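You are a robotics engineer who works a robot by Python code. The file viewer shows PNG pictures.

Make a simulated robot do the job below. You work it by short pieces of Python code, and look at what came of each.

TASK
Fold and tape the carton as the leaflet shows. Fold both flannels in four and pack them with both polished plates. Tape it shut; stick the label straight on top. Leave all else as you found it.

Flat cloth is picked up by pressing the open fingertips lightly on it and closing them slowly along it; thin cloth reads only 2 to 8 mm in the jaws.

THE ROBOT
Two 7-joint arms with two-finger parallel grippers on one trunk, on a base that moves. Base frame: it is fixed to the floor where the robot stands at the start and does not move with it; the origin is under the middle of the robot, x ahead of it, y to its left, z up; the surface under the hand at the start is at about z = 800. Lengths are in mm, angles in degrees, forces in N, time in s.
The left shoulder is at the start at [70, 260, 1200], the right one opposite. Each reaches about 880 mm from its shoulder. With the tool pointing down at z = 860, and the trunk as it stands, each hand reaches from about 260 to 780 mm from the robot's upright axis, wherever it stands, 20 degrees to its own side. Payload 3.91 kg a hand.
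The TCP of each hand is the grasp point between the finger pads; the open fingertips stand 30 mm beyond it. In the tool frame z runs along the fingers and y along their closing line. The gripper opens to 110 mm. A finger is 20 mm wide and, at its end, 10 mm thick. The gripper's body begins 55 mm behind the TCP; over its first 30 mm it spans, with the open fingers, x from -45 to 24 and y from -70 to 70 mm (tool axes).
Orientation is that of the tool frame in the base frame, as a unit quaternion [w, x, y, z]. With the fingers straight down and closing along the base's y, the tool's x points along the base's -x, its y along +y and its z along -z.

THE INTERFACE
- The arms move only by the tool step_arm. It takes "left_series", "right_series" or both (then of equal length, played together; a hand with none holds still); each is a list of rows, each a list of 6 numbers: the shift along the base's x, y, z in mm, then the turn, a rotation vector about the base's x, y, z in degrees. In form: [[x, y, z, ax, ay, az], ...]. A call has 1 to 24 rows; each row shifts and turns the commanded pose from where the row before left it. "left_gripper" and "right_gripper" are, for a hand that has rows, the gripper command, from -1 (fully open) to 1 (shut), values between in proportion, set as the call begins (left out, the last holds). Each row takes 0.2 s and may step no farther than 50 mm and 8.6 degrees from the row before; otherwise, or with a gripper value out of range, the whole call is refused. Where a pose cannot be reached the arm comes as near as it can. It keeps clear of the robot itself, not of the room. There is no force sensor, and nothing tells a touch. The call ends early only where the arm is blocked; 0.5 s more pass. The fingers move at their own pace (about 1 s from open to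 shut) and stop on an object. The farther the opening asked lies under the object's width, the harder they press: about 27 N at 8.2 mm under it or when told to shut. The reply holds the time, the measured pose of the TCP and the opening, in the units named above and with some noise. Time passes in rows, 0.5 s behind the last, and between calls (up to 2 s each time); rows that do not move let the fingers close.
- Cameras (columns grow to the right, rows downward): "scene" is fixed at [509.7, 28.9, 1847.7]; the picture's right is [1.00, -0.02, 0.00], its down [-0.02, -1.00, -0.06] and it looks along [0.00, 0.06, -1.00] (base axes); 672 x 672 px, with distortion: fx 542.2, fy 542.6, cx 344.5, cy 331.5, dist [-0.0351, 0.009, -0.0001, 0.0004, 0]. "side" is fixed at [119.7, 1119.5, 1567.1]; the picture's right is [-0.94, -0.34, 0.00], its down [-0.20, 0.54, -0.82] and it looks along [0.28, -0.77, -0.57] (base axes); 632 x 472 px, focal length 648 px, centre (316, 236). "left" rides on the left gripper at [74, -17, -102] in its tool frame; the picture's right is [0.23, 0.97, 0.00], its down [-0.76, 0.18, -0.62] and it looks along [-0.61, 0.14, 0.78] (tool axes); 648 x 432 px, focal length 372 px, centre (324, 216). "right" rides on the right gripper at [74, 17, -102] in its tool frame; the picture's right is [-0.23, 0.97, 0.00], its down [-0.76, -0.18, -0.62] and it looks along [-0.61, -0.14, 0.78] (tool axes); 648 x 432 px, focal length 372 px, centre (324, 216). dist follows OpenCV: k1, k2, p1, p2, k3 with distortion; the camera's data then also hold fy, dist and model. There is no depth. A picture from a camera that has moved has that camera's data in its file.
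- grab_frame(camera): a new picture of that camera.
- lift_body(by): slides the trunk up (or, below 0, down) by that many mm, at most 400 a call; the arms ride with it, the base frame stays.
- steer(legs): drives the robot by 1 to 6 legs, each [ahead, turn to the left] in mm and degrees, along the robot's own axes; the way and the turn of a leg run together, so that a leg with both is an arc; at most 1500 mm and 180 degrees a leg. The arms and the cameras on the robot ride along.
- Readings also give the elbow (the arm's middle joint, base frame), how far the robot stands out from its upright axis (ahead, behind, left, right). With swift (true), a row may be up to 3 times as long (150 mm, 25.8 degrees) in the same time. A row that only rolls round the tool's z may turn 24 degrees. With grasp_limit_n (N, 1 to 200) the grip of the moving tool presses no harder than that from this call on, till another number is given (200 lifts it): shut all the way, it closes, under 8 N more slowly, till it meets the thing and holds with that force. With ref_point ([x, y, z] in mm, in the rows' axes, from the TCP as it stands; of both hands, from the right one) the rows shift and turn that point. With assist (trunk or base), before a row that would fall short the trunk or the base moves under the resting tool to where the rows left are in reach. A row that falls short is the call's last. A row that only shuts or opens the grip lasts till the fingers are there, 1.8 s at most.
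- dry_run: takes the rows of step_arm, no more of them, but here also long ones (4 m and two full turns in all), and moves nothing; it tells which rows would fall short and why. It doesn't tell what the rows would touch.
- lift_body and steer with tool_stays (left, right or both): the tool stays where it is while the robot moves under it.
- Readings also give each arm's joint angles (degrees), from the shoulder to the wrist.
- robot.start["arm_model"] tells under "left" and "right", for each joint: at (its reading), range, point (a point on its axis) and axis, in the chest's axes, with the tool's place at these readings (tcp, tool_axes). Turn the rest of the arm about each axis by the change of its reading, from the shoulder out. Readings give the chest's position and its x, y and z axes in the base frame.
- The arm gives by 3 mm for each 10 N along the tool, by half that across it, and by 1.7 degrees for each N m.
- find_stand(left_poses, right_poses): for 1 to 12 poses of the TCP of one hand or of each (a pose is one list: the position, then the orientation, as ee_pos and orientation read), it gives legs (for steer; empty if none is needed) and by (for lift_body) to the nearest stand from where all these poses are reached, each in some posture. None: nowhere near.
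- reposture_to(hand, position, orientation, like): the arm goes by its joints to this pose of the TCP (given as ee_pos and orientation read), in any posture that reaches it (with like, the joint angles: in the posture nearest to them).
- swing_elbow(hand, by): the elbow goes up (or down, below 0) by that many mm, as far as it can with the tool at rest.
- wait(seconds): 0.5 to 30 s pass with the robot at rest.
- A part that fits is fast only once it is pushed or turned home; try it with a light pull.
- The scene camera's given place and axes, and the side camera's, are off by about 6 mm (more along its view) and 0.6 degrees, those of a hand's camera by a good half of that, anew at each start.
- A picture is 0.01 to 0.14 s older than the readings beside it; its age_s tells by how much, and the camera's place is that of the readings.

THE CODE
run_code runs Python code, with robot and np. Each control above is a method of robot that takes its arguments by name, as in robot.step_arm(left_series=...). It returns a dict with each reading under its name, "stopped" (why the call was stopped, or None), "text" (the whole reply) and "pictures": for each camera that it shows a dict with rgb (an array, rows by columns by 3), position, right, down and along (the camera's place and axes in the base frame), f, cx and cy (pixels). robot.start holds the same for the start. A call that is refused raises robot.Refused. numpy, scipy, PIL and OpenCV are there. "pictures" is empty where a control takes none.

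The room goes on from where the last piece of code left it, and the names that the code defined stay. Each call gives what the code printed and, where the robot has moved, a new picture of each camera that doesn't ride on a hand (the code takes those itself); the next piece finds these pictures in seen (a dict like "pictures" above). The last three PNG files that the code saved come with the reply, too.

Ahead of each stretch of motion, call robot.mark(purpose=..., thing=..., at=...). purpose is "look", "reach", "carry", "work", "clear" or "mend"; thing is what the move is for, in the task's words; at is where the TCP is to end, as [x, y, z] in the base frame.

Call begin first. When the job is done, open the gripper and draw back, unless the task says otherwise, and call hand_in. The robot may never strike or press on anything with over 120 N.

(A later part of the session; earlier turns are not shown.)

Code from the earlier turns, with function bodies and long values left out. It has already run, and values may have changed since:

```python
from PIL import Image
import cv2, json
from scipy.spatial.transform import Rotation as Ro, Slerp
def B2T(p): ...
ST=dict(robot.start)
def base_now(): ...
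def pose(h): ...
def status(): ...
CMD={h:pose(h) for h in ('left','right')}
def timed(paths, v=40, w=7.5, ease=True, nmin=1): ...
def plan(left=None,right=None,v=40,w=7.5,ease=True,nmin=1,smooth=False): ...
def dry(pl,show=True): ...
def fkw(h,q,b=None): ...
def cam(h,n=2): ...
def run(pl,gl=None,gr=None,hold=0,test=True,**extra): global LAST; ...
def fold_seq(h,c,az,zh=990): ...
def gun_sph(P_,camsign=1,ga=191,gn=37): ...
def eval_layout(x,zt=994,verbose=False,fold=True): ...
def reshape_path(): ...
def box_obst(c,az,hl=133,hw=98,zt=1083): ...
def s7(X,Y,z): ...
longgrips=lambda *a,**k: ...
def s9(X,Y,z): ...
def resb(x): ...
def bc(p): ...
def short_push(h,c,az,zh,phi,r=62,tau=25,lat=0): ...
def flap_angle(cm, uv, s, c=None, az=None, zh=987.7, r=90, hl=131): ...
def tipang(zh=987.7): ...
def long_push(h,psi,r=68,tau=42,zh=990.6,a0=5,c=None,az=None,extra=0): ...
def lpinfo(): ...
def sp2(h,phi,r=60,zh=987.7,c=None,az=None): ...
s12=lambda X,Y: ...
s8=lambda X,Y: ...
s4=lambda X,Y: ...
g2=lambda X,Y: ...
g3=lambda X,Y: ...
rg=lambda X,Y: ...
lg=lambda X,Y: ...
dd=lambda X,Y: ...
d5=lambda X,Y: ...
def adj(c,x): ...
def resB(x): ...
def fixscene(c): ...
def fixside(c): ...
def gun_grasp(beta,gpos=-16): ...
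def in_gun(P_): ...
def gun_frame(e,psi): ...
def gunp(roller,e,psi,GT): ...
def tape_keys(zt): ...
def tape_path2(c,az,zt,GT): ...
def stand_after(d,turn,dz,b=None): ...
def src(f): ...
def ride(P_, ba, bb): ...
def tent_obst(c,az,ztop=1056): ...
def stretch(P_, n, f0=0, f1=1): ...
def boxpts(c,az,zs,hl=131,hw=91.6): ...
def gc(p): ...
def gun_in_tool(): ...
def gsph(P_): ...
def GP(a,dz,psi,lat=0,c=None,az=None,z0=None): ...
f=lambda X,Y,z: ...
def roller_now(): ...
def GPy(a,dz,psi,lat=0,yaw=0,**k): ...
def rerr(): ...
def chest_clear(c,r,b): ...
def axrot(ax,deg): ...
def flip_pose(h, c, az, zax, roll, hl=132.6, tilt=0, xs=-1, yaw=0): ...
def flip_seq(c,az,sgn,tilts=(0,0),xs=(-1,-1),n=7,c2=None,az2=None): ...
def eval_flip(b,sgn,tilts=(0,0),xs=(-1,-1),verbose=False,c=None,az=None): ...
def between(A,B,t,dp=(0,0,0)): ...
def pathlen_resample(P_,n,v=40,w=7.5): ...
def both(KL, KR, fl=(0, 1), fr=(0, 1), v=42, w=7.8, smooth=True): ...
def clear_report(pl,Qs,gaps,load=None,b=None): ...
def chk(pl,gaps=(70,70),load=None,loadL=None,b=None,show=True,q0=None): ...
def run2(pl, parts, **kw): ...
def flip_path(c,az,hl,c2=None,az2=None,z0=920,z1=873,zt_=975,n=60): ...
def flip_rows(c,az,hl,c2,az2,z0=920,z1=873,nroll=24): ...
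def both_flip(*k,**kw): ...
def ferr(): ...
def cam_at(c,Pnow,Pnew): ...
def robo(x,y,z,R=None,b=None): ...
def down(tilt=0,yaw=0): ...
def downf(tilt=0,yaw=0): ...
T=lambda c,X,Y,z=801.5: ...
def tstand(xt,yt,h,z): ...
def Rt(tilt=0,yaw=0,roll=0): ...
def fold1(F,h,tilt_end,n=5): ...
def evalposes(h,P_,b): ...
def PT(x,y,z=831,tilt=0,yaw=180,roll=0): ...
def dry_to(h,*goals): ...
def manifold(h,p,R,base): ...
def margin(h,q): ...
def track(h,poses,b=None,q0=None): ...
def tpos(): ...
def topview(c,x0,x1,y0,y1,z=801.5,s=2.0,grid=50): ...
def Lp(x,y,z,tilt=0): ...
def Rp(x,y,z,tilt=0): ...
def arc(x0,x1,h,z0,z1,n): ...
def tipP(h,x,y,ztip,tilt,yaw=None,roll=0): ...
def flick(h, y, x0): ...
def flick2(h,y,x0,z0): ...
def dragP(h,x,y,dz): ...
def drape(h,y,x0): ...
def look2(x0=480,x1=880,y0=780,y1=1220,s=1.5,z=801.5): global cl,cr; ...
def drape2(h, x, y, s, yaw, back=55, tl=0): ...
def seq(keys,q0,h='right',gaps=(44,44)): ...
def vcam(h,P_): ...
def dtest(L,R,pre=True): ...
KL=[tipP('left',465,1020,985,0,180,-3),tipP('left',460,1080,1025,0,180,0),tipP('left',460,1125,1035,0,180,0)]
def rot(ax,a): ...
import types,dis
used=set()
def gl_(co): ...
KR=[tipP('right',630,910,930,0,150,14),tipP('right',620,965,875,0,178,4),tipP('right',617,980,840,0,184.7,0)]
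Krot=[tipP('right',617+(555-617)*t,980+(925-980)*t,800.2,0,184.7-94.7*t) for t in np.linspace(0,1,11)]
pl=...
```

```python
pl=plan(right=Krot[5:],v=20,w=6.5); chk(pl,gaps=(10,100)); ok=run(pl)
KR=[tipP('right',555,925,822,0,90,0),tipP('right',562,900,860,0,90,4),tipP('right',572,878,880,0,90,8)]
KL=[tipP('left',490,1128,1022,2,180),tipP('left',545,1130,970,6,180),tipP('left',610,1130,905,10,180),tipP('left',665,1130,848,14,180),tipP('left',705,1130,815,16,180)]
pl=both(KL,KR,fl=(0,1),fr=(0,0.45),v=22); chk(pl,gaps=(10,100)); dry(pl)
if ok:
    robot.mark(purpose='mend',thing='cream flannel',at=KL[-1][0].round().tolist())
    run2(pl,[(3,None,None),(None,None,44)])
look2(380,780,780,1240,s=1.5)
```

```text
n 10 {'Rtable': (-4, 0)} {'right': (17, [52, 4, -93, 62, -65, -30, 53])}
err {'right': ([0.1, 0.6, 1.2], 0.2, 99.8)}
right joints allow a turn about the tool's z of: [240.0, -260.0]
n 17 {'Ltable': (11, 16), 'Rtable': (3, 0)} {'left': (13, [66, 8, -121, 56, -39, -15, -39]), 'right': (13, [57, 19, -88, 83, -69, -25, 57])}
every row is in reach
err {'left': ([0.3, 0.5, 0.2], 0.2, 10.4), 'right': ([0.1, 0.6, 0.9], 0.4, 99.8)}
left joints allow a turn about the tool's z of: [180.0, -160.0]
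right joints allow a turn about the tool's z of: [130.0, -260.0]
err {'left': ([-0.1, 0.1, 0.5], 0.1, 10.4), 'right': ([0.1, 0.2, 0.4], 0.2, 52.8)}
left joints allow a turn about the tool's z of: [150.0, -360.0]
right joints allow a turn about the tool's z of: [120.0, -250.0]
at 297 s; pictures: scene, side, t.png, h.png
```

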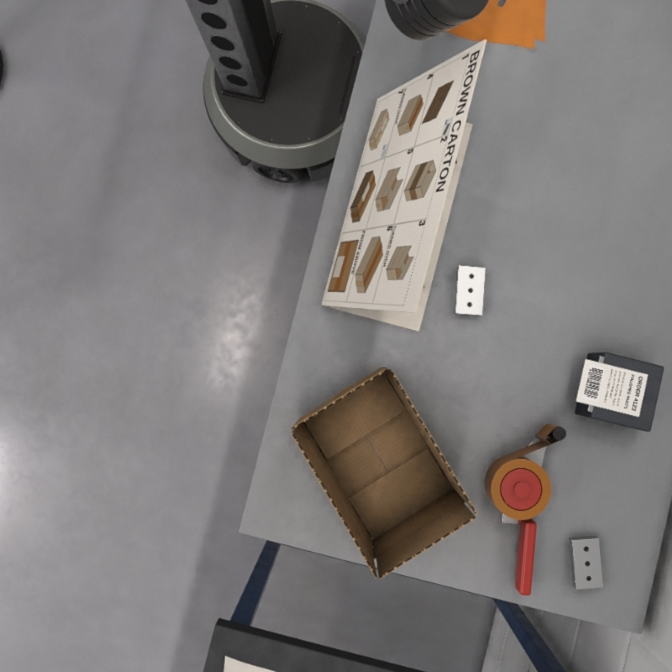

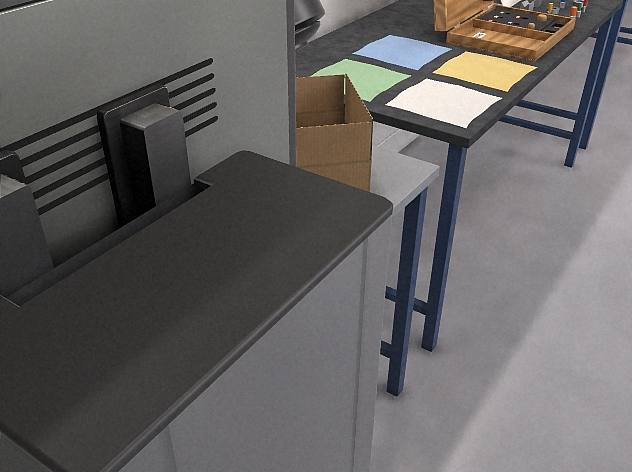

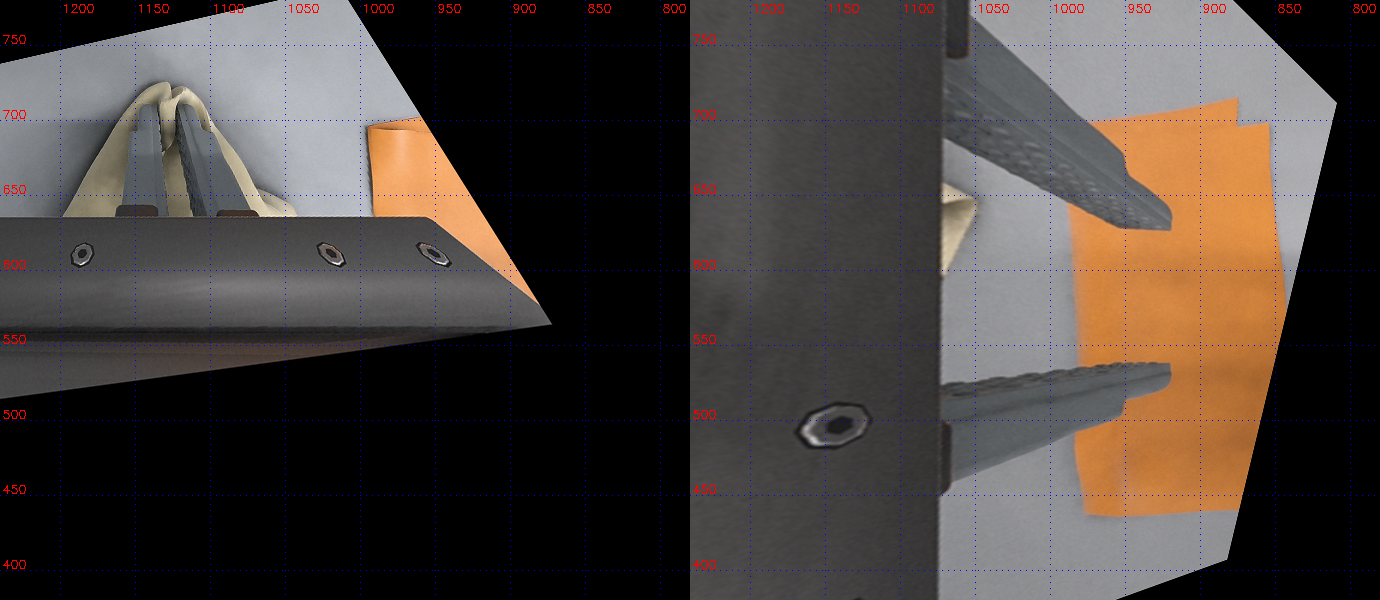

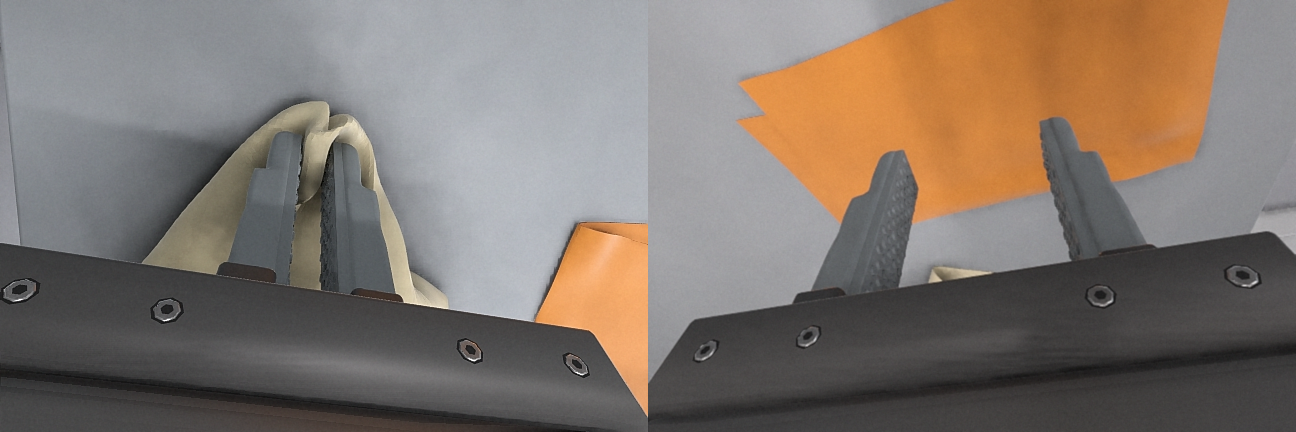

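```python
KL=[tipP('left',708,1130,830,16,180),tipP('left',690,1130,880,12,190),tipP('left',620,1125,915,6,230),tipP('left',570,1105,915,0,270,-3)]
pl=both(KL,None,v=36); pl={'left':[CMD['left']]*2+pl['left']}; chk(pl,gaps=(44,44))
robot.mark(purpose='clear',thing='cream flannel',at=KL[-1][0].round().tolist())
run(pl,gl=44); look2(380,780,780,1240,s=1.5); status()
```

```text
n 16 {'Ltable': (11, 1)} {'left': (10, [65, 20, -93, 90, -74, -23, 66])}
err {'left': ([-0.2, 0.0, 0.8], 0.4, 44.5)}
left joints allow a turn about the tool's z of: [260.0, -110.0]
left [833.6 924.3 945.8] z [-0.01, -0.05, -1.0] x [0.25, 0.97, -0.05] gap 44.5 q [67, 20, -98, 91, -71, -21, 68]
right [776.9 699.6 910. ] z [0.03, 0.14, -0.99] x [-0.25, -0.96, -0.14] gap 43.9 q [56, 19, -85, 83, -71, -26, 56]
base [351.3, 915.1, -14.3, 1424.0] t 305.1
at 305 s; pictures: scene, side, t.png, h.png
```

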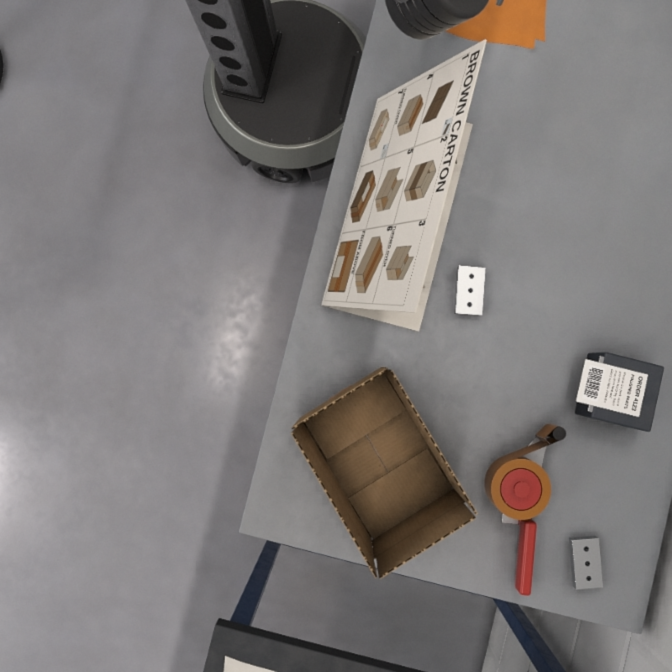

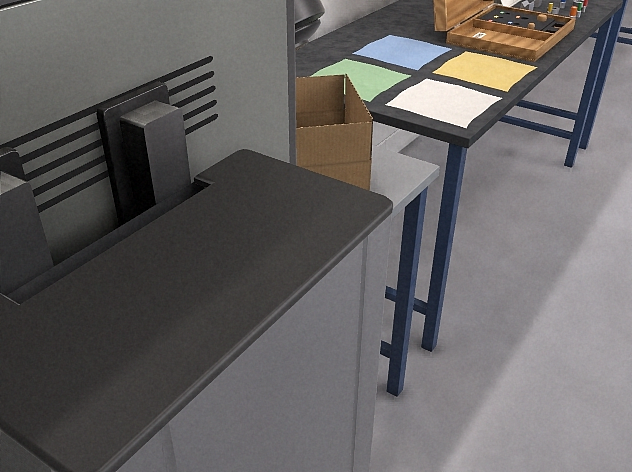

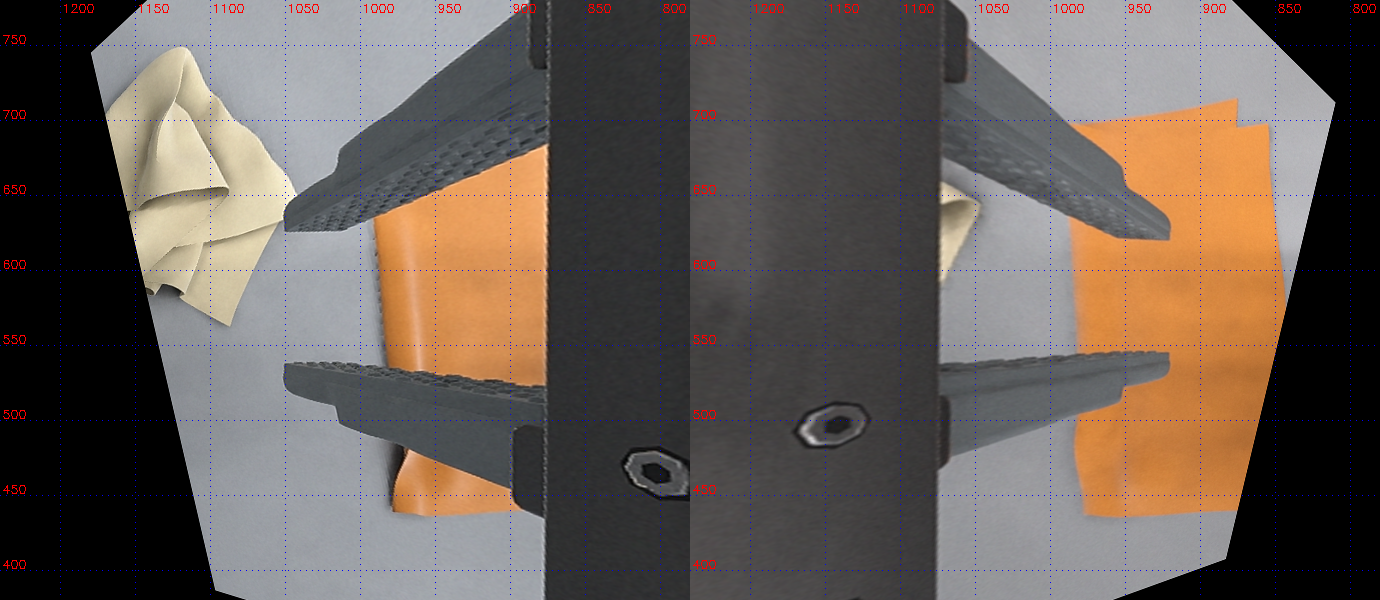

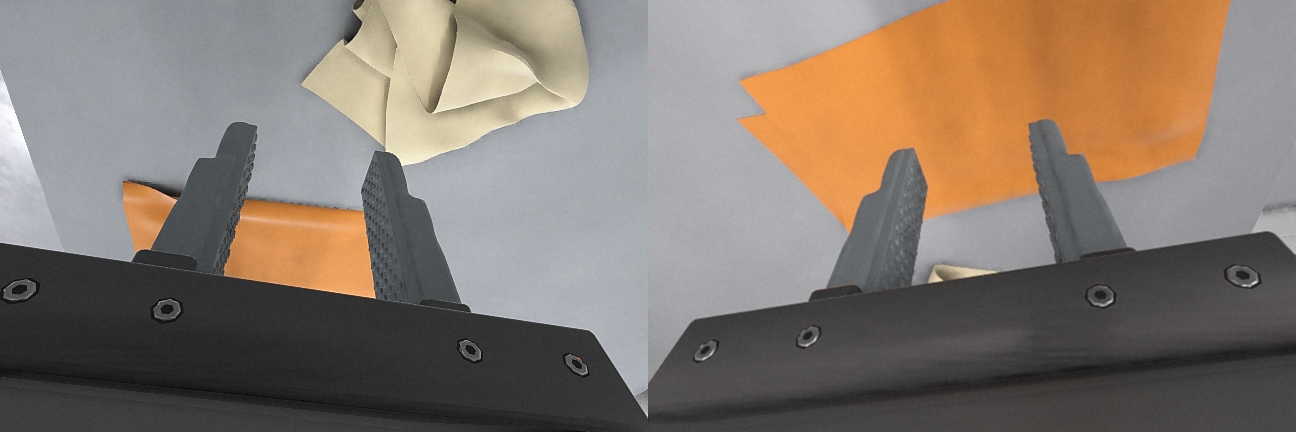

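```python
RO=12
def pairP(x,yl,yr,z,t=0,xr=None,zr=None): return tipP('left',x,yl,z,t,-90,-RO),tipP('right',x if xr is None else xr,yr,z if zr is None else zr,t,90,RO)
def pairK(K,yl,yr): 
    A=[pairP(x,yl,yr,z,t) for x,z,t in K]; return [a for a,_ in A],[c for _,c in A]
gL,gR=pairP(573,961,882,832)
KL=[tipP('left',572,1020,880,0,-90,-9),gL]; KR=[gR]
pl=both(KL,KR,v=30); Q=chk(pl,gaps=(52,52)); dry(pl)
Kup=[(573,803,0),(576,835,0),(600,885,3),(660,930,9),(730,945,14),(765,942,16)]
Kdn=[(752,932,17),(732,916,19),(704,888,22),(674,858,26),(648,833,29),(634,820,31),(626,815,32)]
a_,b_=pairK(Kup+Kdn,961,882); p2=timed({'left':[gL]+a_,'right':[gR]+b_},25,7); chk(p2,gaps=(10,10),q0={h:Q[h][-1] for h in Q})
print(dry({'left':pl['left']+a_,'right':pl['right']+b_},False)['text'])
```

```text
n 7 {'pair': (32, 6), 'Ltable': (28, 6), 'Rtable': (28, 6), 'Rleaflet': (44, 6)} {'left': (14, [58, 2, -100, 64, -55, -17, 55]), 'right': (14, [52, 19, -86, 76, -60, -24, 45])}
every row is in reach
n 21 {'pair': (32, 20), 'Ltable': (4, 20), 'Rtable': (4, 20), 'Rleaflet': (25, 18)} {'left': (20, [54, 5, -114, 72, -18, -46, 41]), 'right': (19, [46, 24, -101, 84, -11, -46, 20])}
every row is in reach
at 305 s; pictures: scene, side
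```

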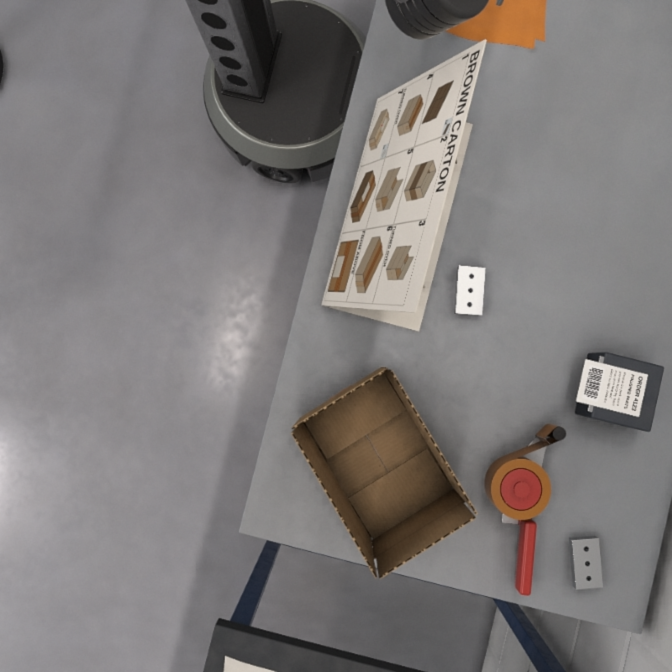

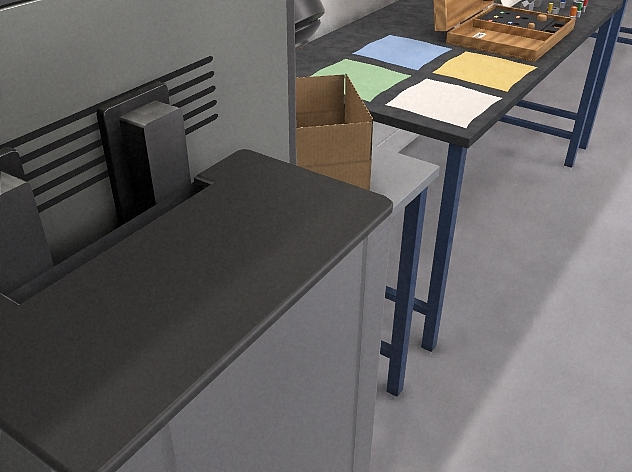

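```python
robot.mark(purpose='reach',thing='orange flannel',at=gL[0].round().tolist())
run(pl,gl=52,gr=52); look2(400,760,780,1100,s=2); status()
```

```text
err {'left': ([0.3, 0.2, 0.1], 0.1, 52.4), 'right': ([0.0, 0.8, 0.8], 0.1, 51.9)}
left joints allow a turn about the tool's z of: [260.0, -180.0]
right joints allow a turn about the tool's z of: [200.0, -250.0]
left [801.4 789.  861.4] z [-0.05, -0.2, -0.98] x [0.25, 0.95, -0.21] gap 52.4 q [57, 2, -98, 64, -55, -18, 54]
right [777.7 701.1 862.1] z [0.05, 0.2, -0.98] x [-0.25, -0.95, -0.21] gap 51.9 q [51, 19, -86, 76, -60, -24, 45]
base [351.1, 915.2, -14.3, 1424.0] t 307.0
at 307 s; pictures: scene, side, t.png, h.png
```

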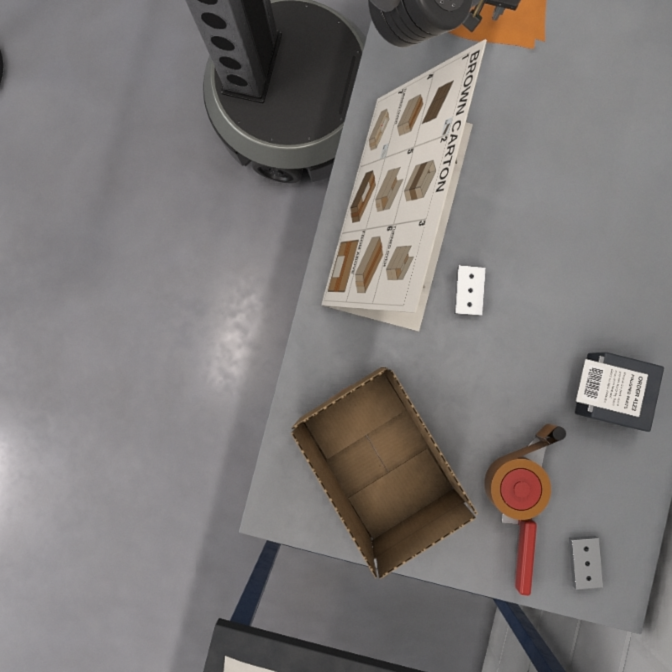

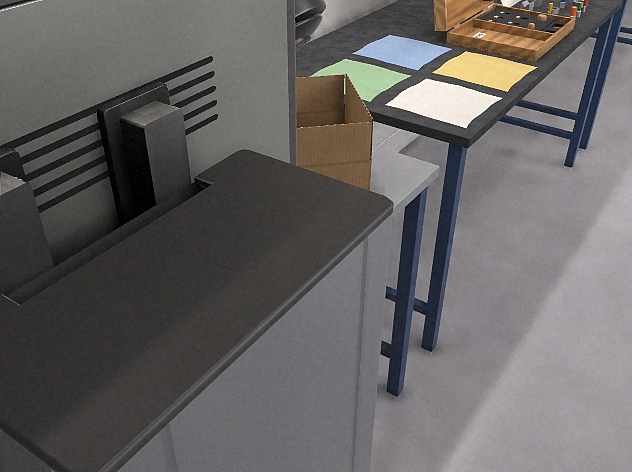

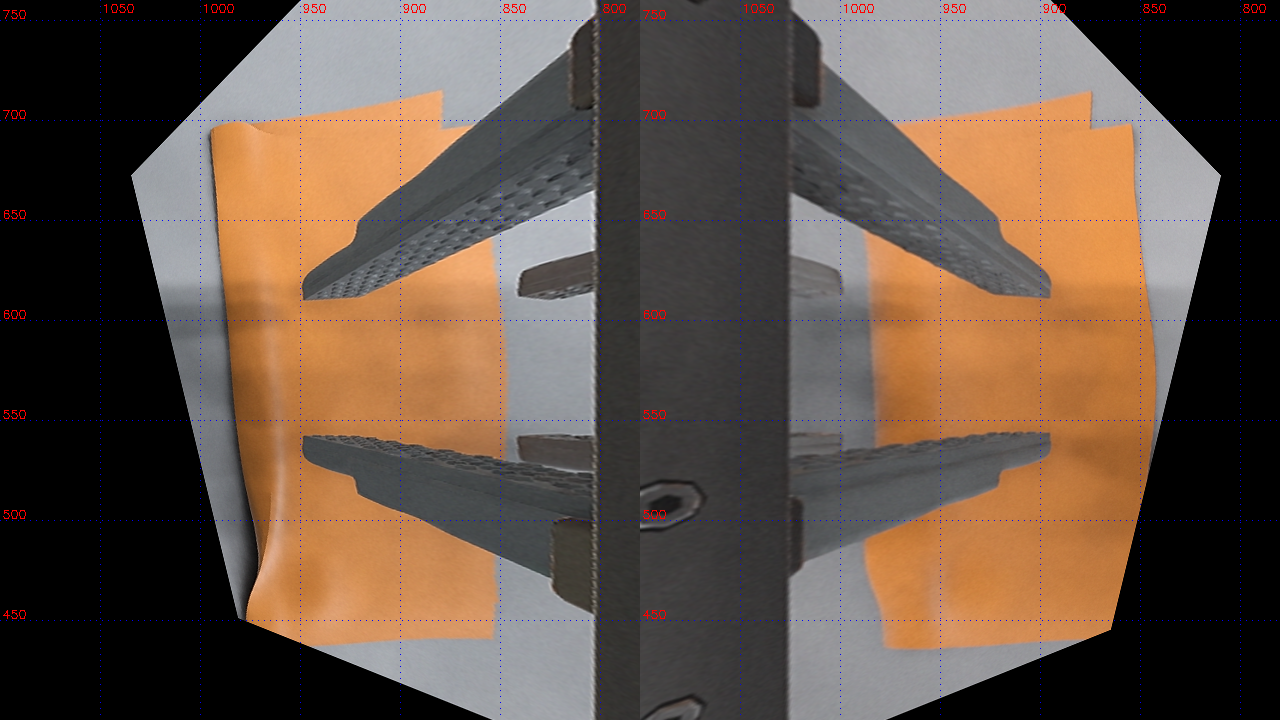

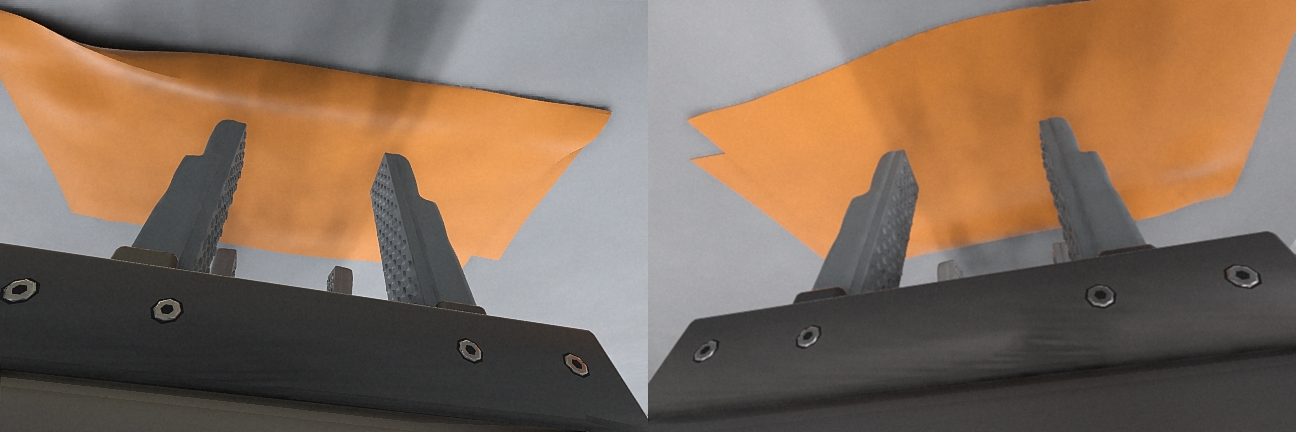

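```python
ROL,ROR=14,12
def pairP(x,yl,yr,z,t=0,xr=None,zr=None): return tipP('left',x,yl,z,t,-90,-ROL),tipP('right',x if xr is None else xr,yr,z if zr is None else zr,t,90,ROR)
def tips(): return [B2T(pose(h)[0]+30*pose(h)[1][:,2]).round(1).tolist() for h in ('left','right')]
gL,gR=pairP(573,954,878,802.6,zr=801.7); mL,mR=pairP(573,954,878,812)
pl=plan(left=[mL,gL],right=[mR,gR],v=11); chk(pl,gaps=(52,52))
robot.mark(purpose='reach',thing='orange flannel',at=gL[0].round().tolist())
run(pl); print(tips()); look2(400,760,780,1100,s=2)
```

```text
n 4 {'pair': (32, 0), 'Ltable': (-2, 3), 'Rtable': (-2, 3), 'Rleaflet': (28, 3)} {'left': (23, [54, 0, -100, 57, -50, -15, 49]), 'right': (25, [49, 18, -87, 70, -55, -23, 40])}
err {'left': ([-0.2, 0.1, 1.6], 0.1, 52.4), 'right': ([0.3, 0.6, 1.9], 0.1, 51.9)}
left joints allow a turn about the tool's z of: [250.0, -190.0]
right joints allow a turn about the tool's z of: [230.0, -250.0]
[[572.8, 954.0, 804.2], [573.2, 878.7, 803.6]]
at 308 s; pictures: scene, side, t.png, h.png
```

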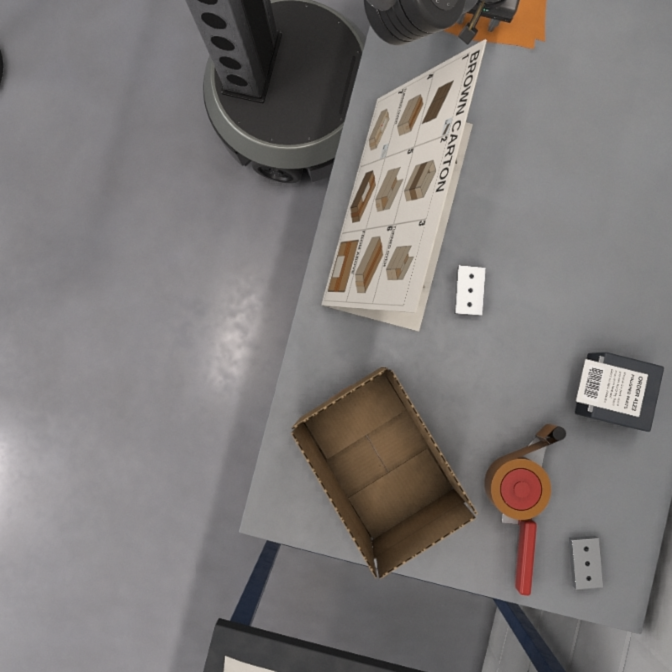

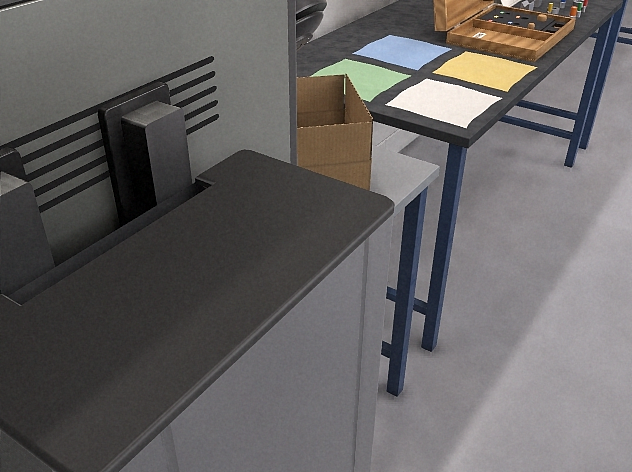

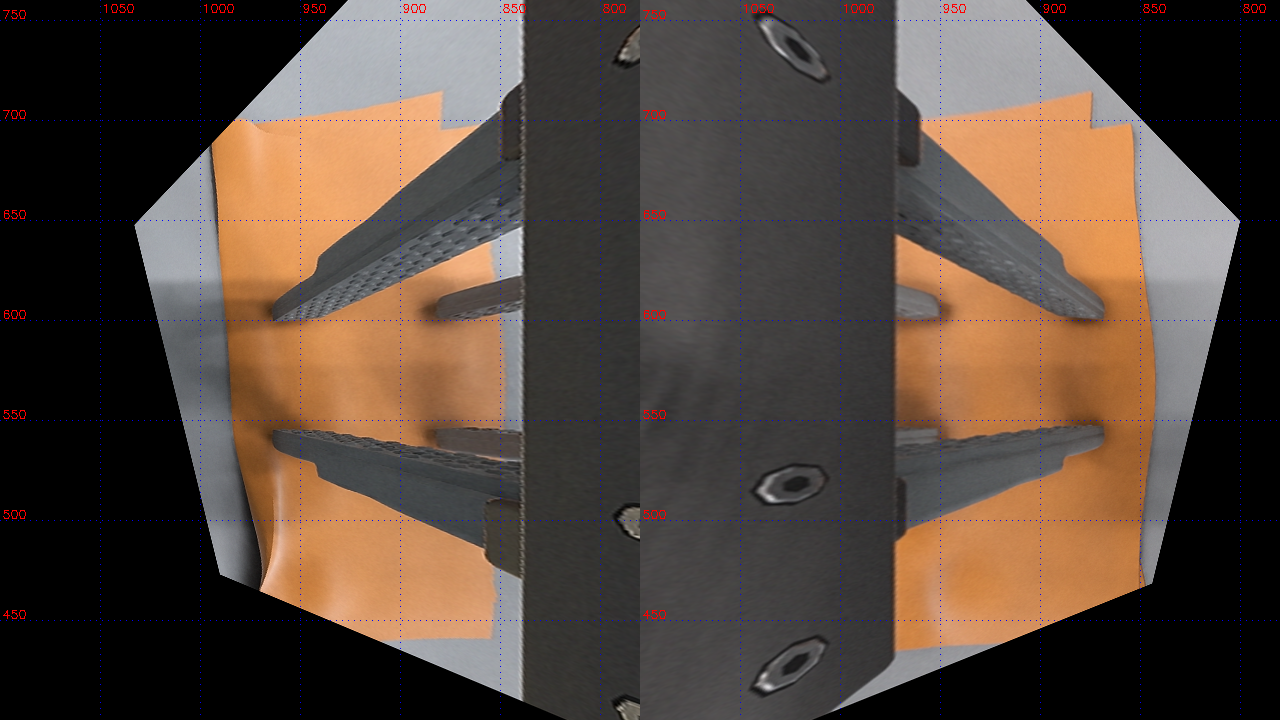

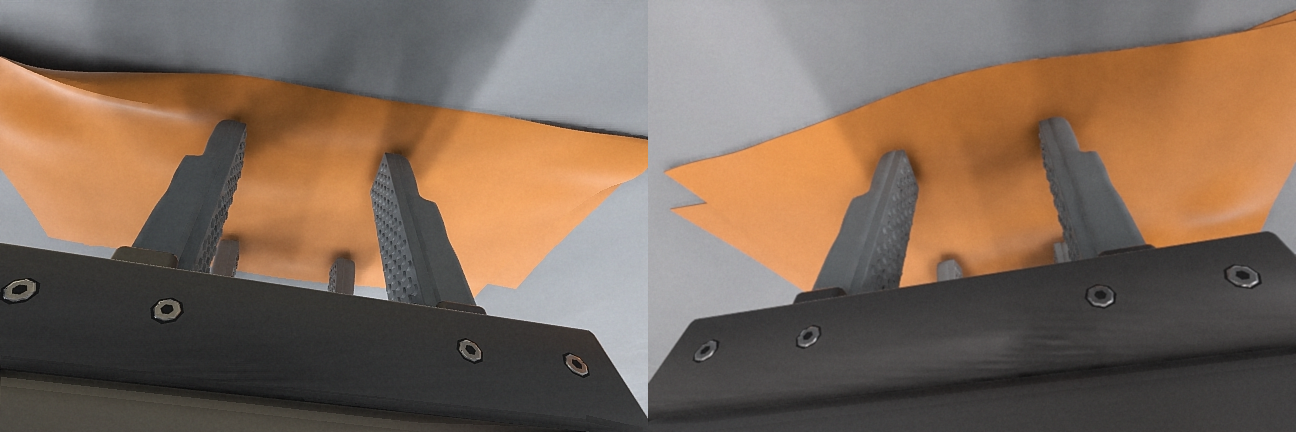

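```python
robot.mark(purpose='work',thing='orange flannel',at=gL[0].round().tolist())
run({h:[CMD[h]] for h in ('left','right')},gl=0,gr=0,test=False,grasp_limit_n=7.5); print(tips()); look2(400,760,780,1100,s=2)
```

```text
err {'left': ([-0.5, -0.2, 1.6], 0.5, 11.4), 'right': ([0.1, 1.1, 1.9], 0.3, 10.8)}
left joints allow a turn about the tool's z of: [250.0, -190.0]
right joints allow a turn about the tool's z of: [230.0, -250.0]
[[572.7, 953.6, 804.2], [572.8, 879.1, 803.5]]
at 311 s; pictures: scene, side, t.png, h.png
```

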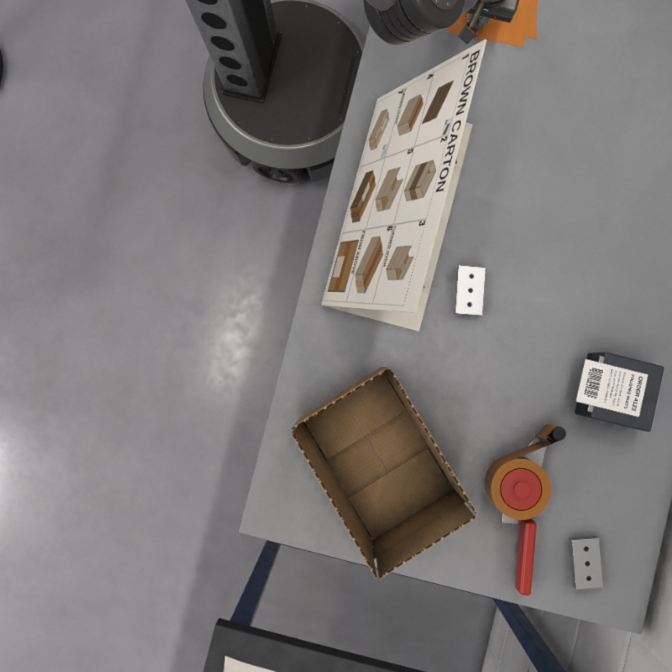

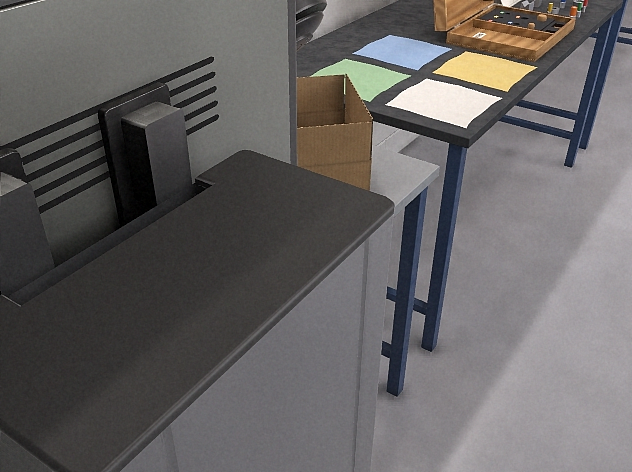

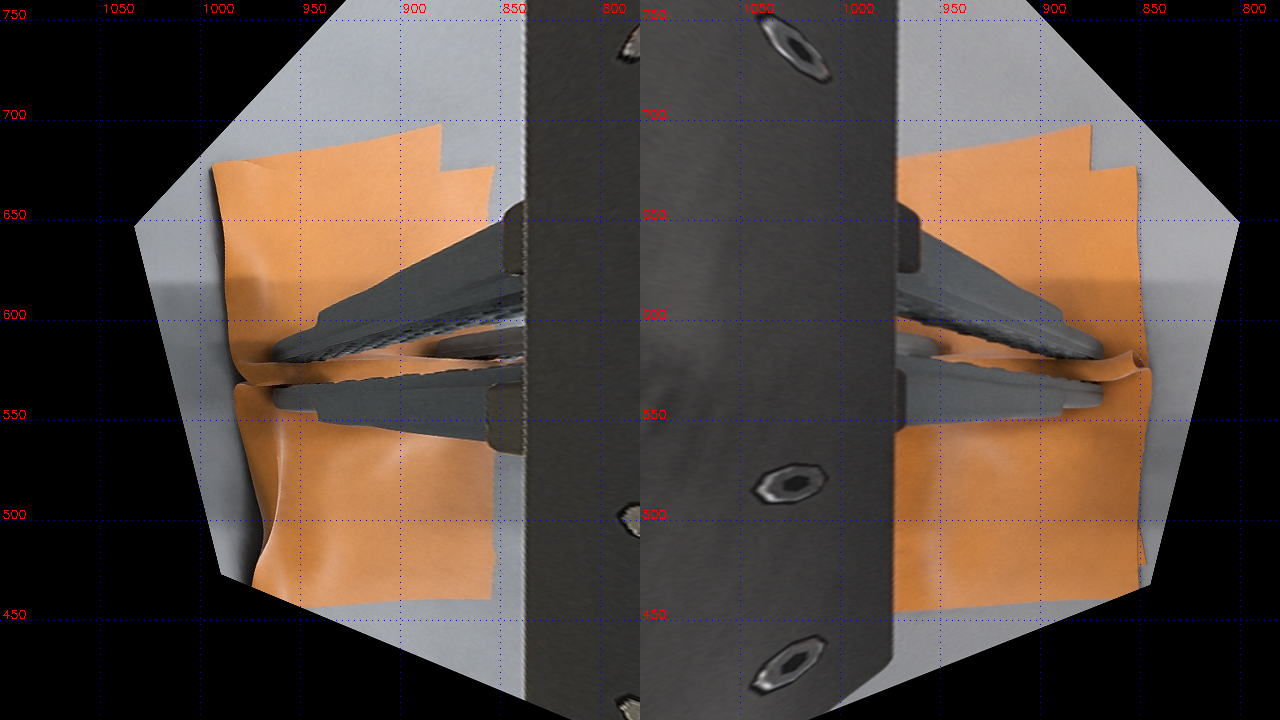

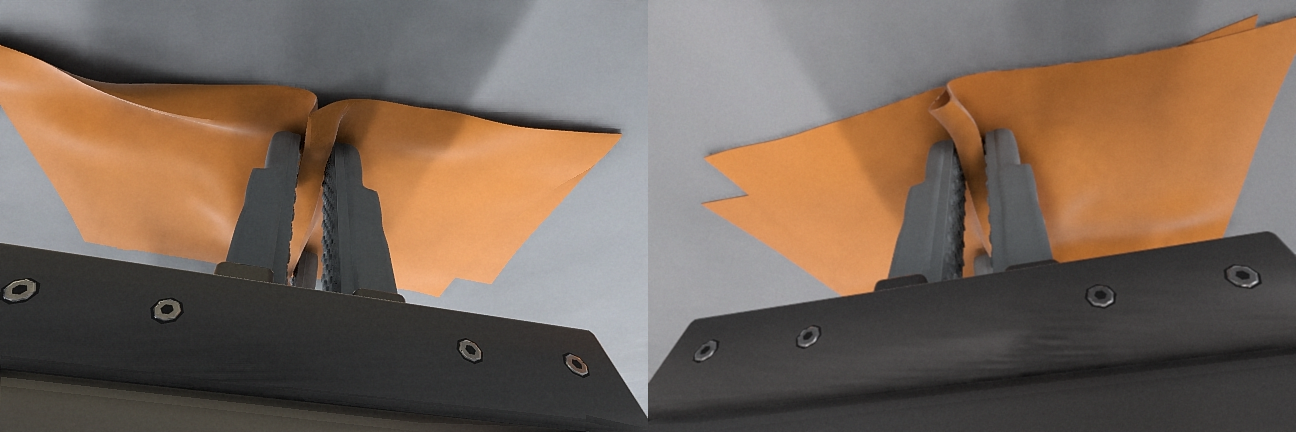

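```python
r=robot.grab_frame(camera='left'); print({k:v for k,v in r.items() if 'gap' in k or k=='t'})
cl=cam('left',4); cr=cam('right',4)
A=cv2.resize(cl['rgb'][60:300,240:400],None,fx=4,fy=4,interpolation=cv2.INTER_CUBIC);B_=cv2.resize(cr['rgb'][50:290,240:400],None,fx=4,fy=4,interpolation=cv2.INTER_CUBIC)
Image.fromarray(np.hstack([A,B_])).save('z.png')
```

```text
{}
at 311 s; pictures: z.png
```

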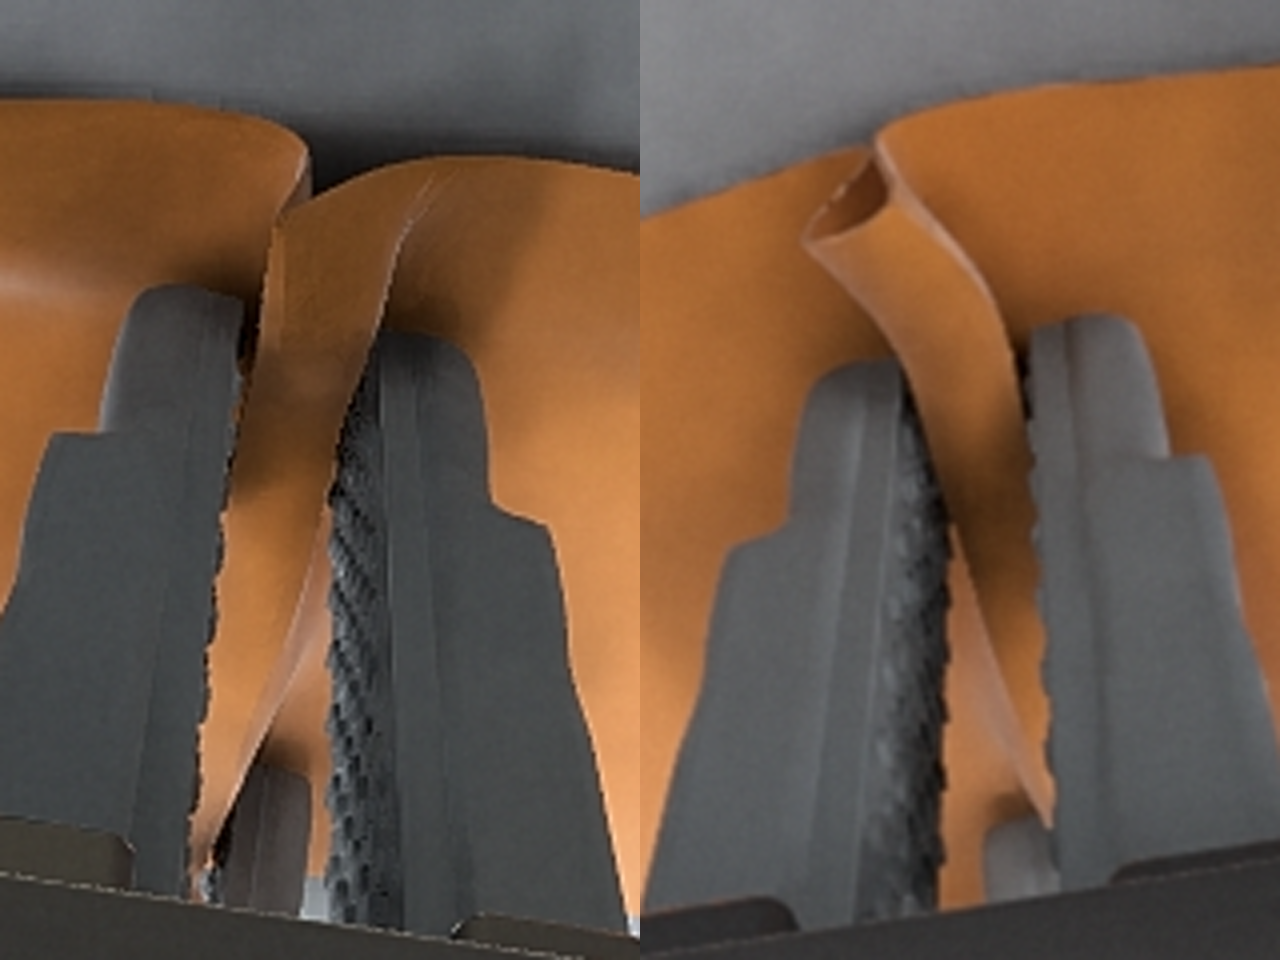

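```python
run({h:[CMD[h]] for h in ('left','right')},gl=0,gr=0,test=False,grasp_limit_n=200); print(tips())
def zoom2(n='z.png',k=3):
    A=cv2.resize(cl['rgb'][0:300,180:460],None,fx=k*0.8,fy=k*0.8,interpolation=cv2.INTER_CUBIC);B_=cv2.resize(cr['rgb'][0:300,180:460],None,fx=k*0.8,fy=k*0.8,interpolation=cv2.INTER_CUBIC)
    Image.fromarray(np.hstack([A,B_])).save(n)
look2(400,760,780,1100,s=2); zoom2()
```

```text
err {'left': ([-0.5, -0.4, 1.6], 0.5, 9.7), 'right': ([0.0, 1.1, 1.9], 0.3, 8.7)}
left joints allow a turn about the tool's z of: [250.0, -190.0]
right joints allow a turn about the tool's z of: [230.0, -250.0]
[[572.7, 953.5, 804.2], [572.8, 879.0, 803.5]]
at 312 s; pictures: scene, side, t.png, h.png, z.png
```

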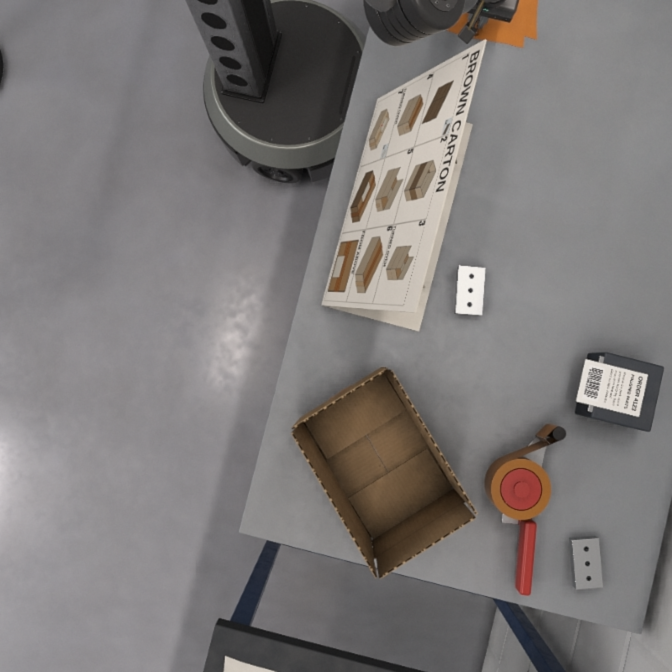

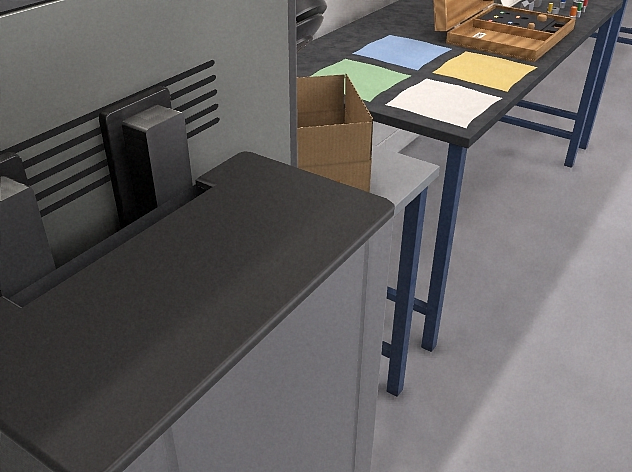

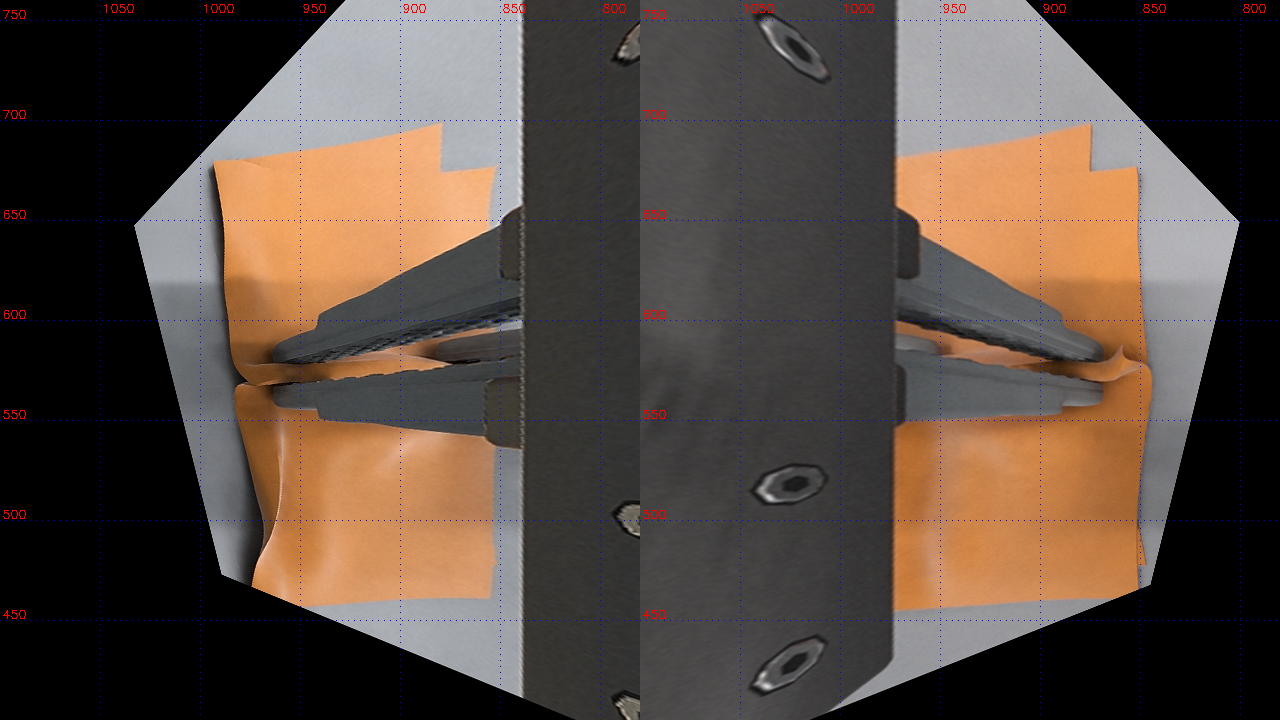

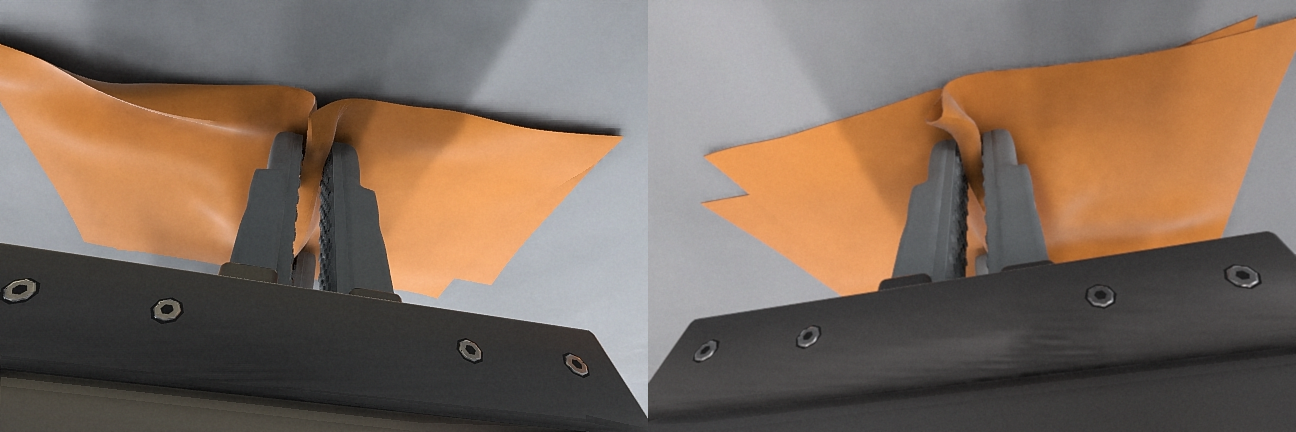

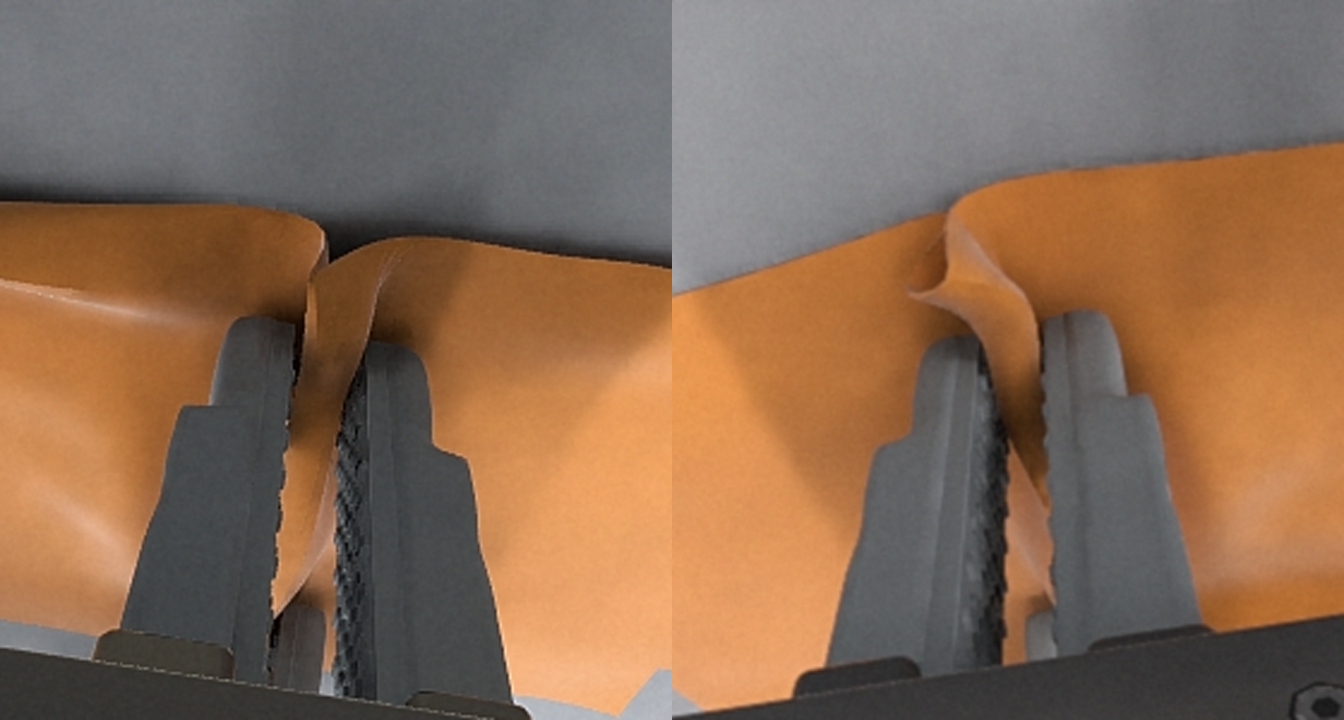

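```python
aL,aR=pairP(573,954,878,838)
run(plan(left=aL,right=aR,v=12)); look2(400,760,780,1100,s=2); zoom2()
```

```text
err {'left': ([-0.0, 0.1, 1.0], 0.4, 9.3), 'right': ([-0.2, 0.7, 0.8], 0.3, 8.7)}
left joints allow a turn about the tool's z of: [260.0, -180.0]
right joints allow a turn about the tool's z of: [150.0, -250.0]
at 314 s; pictures: scene, side, t.png, h.png, z.png
```

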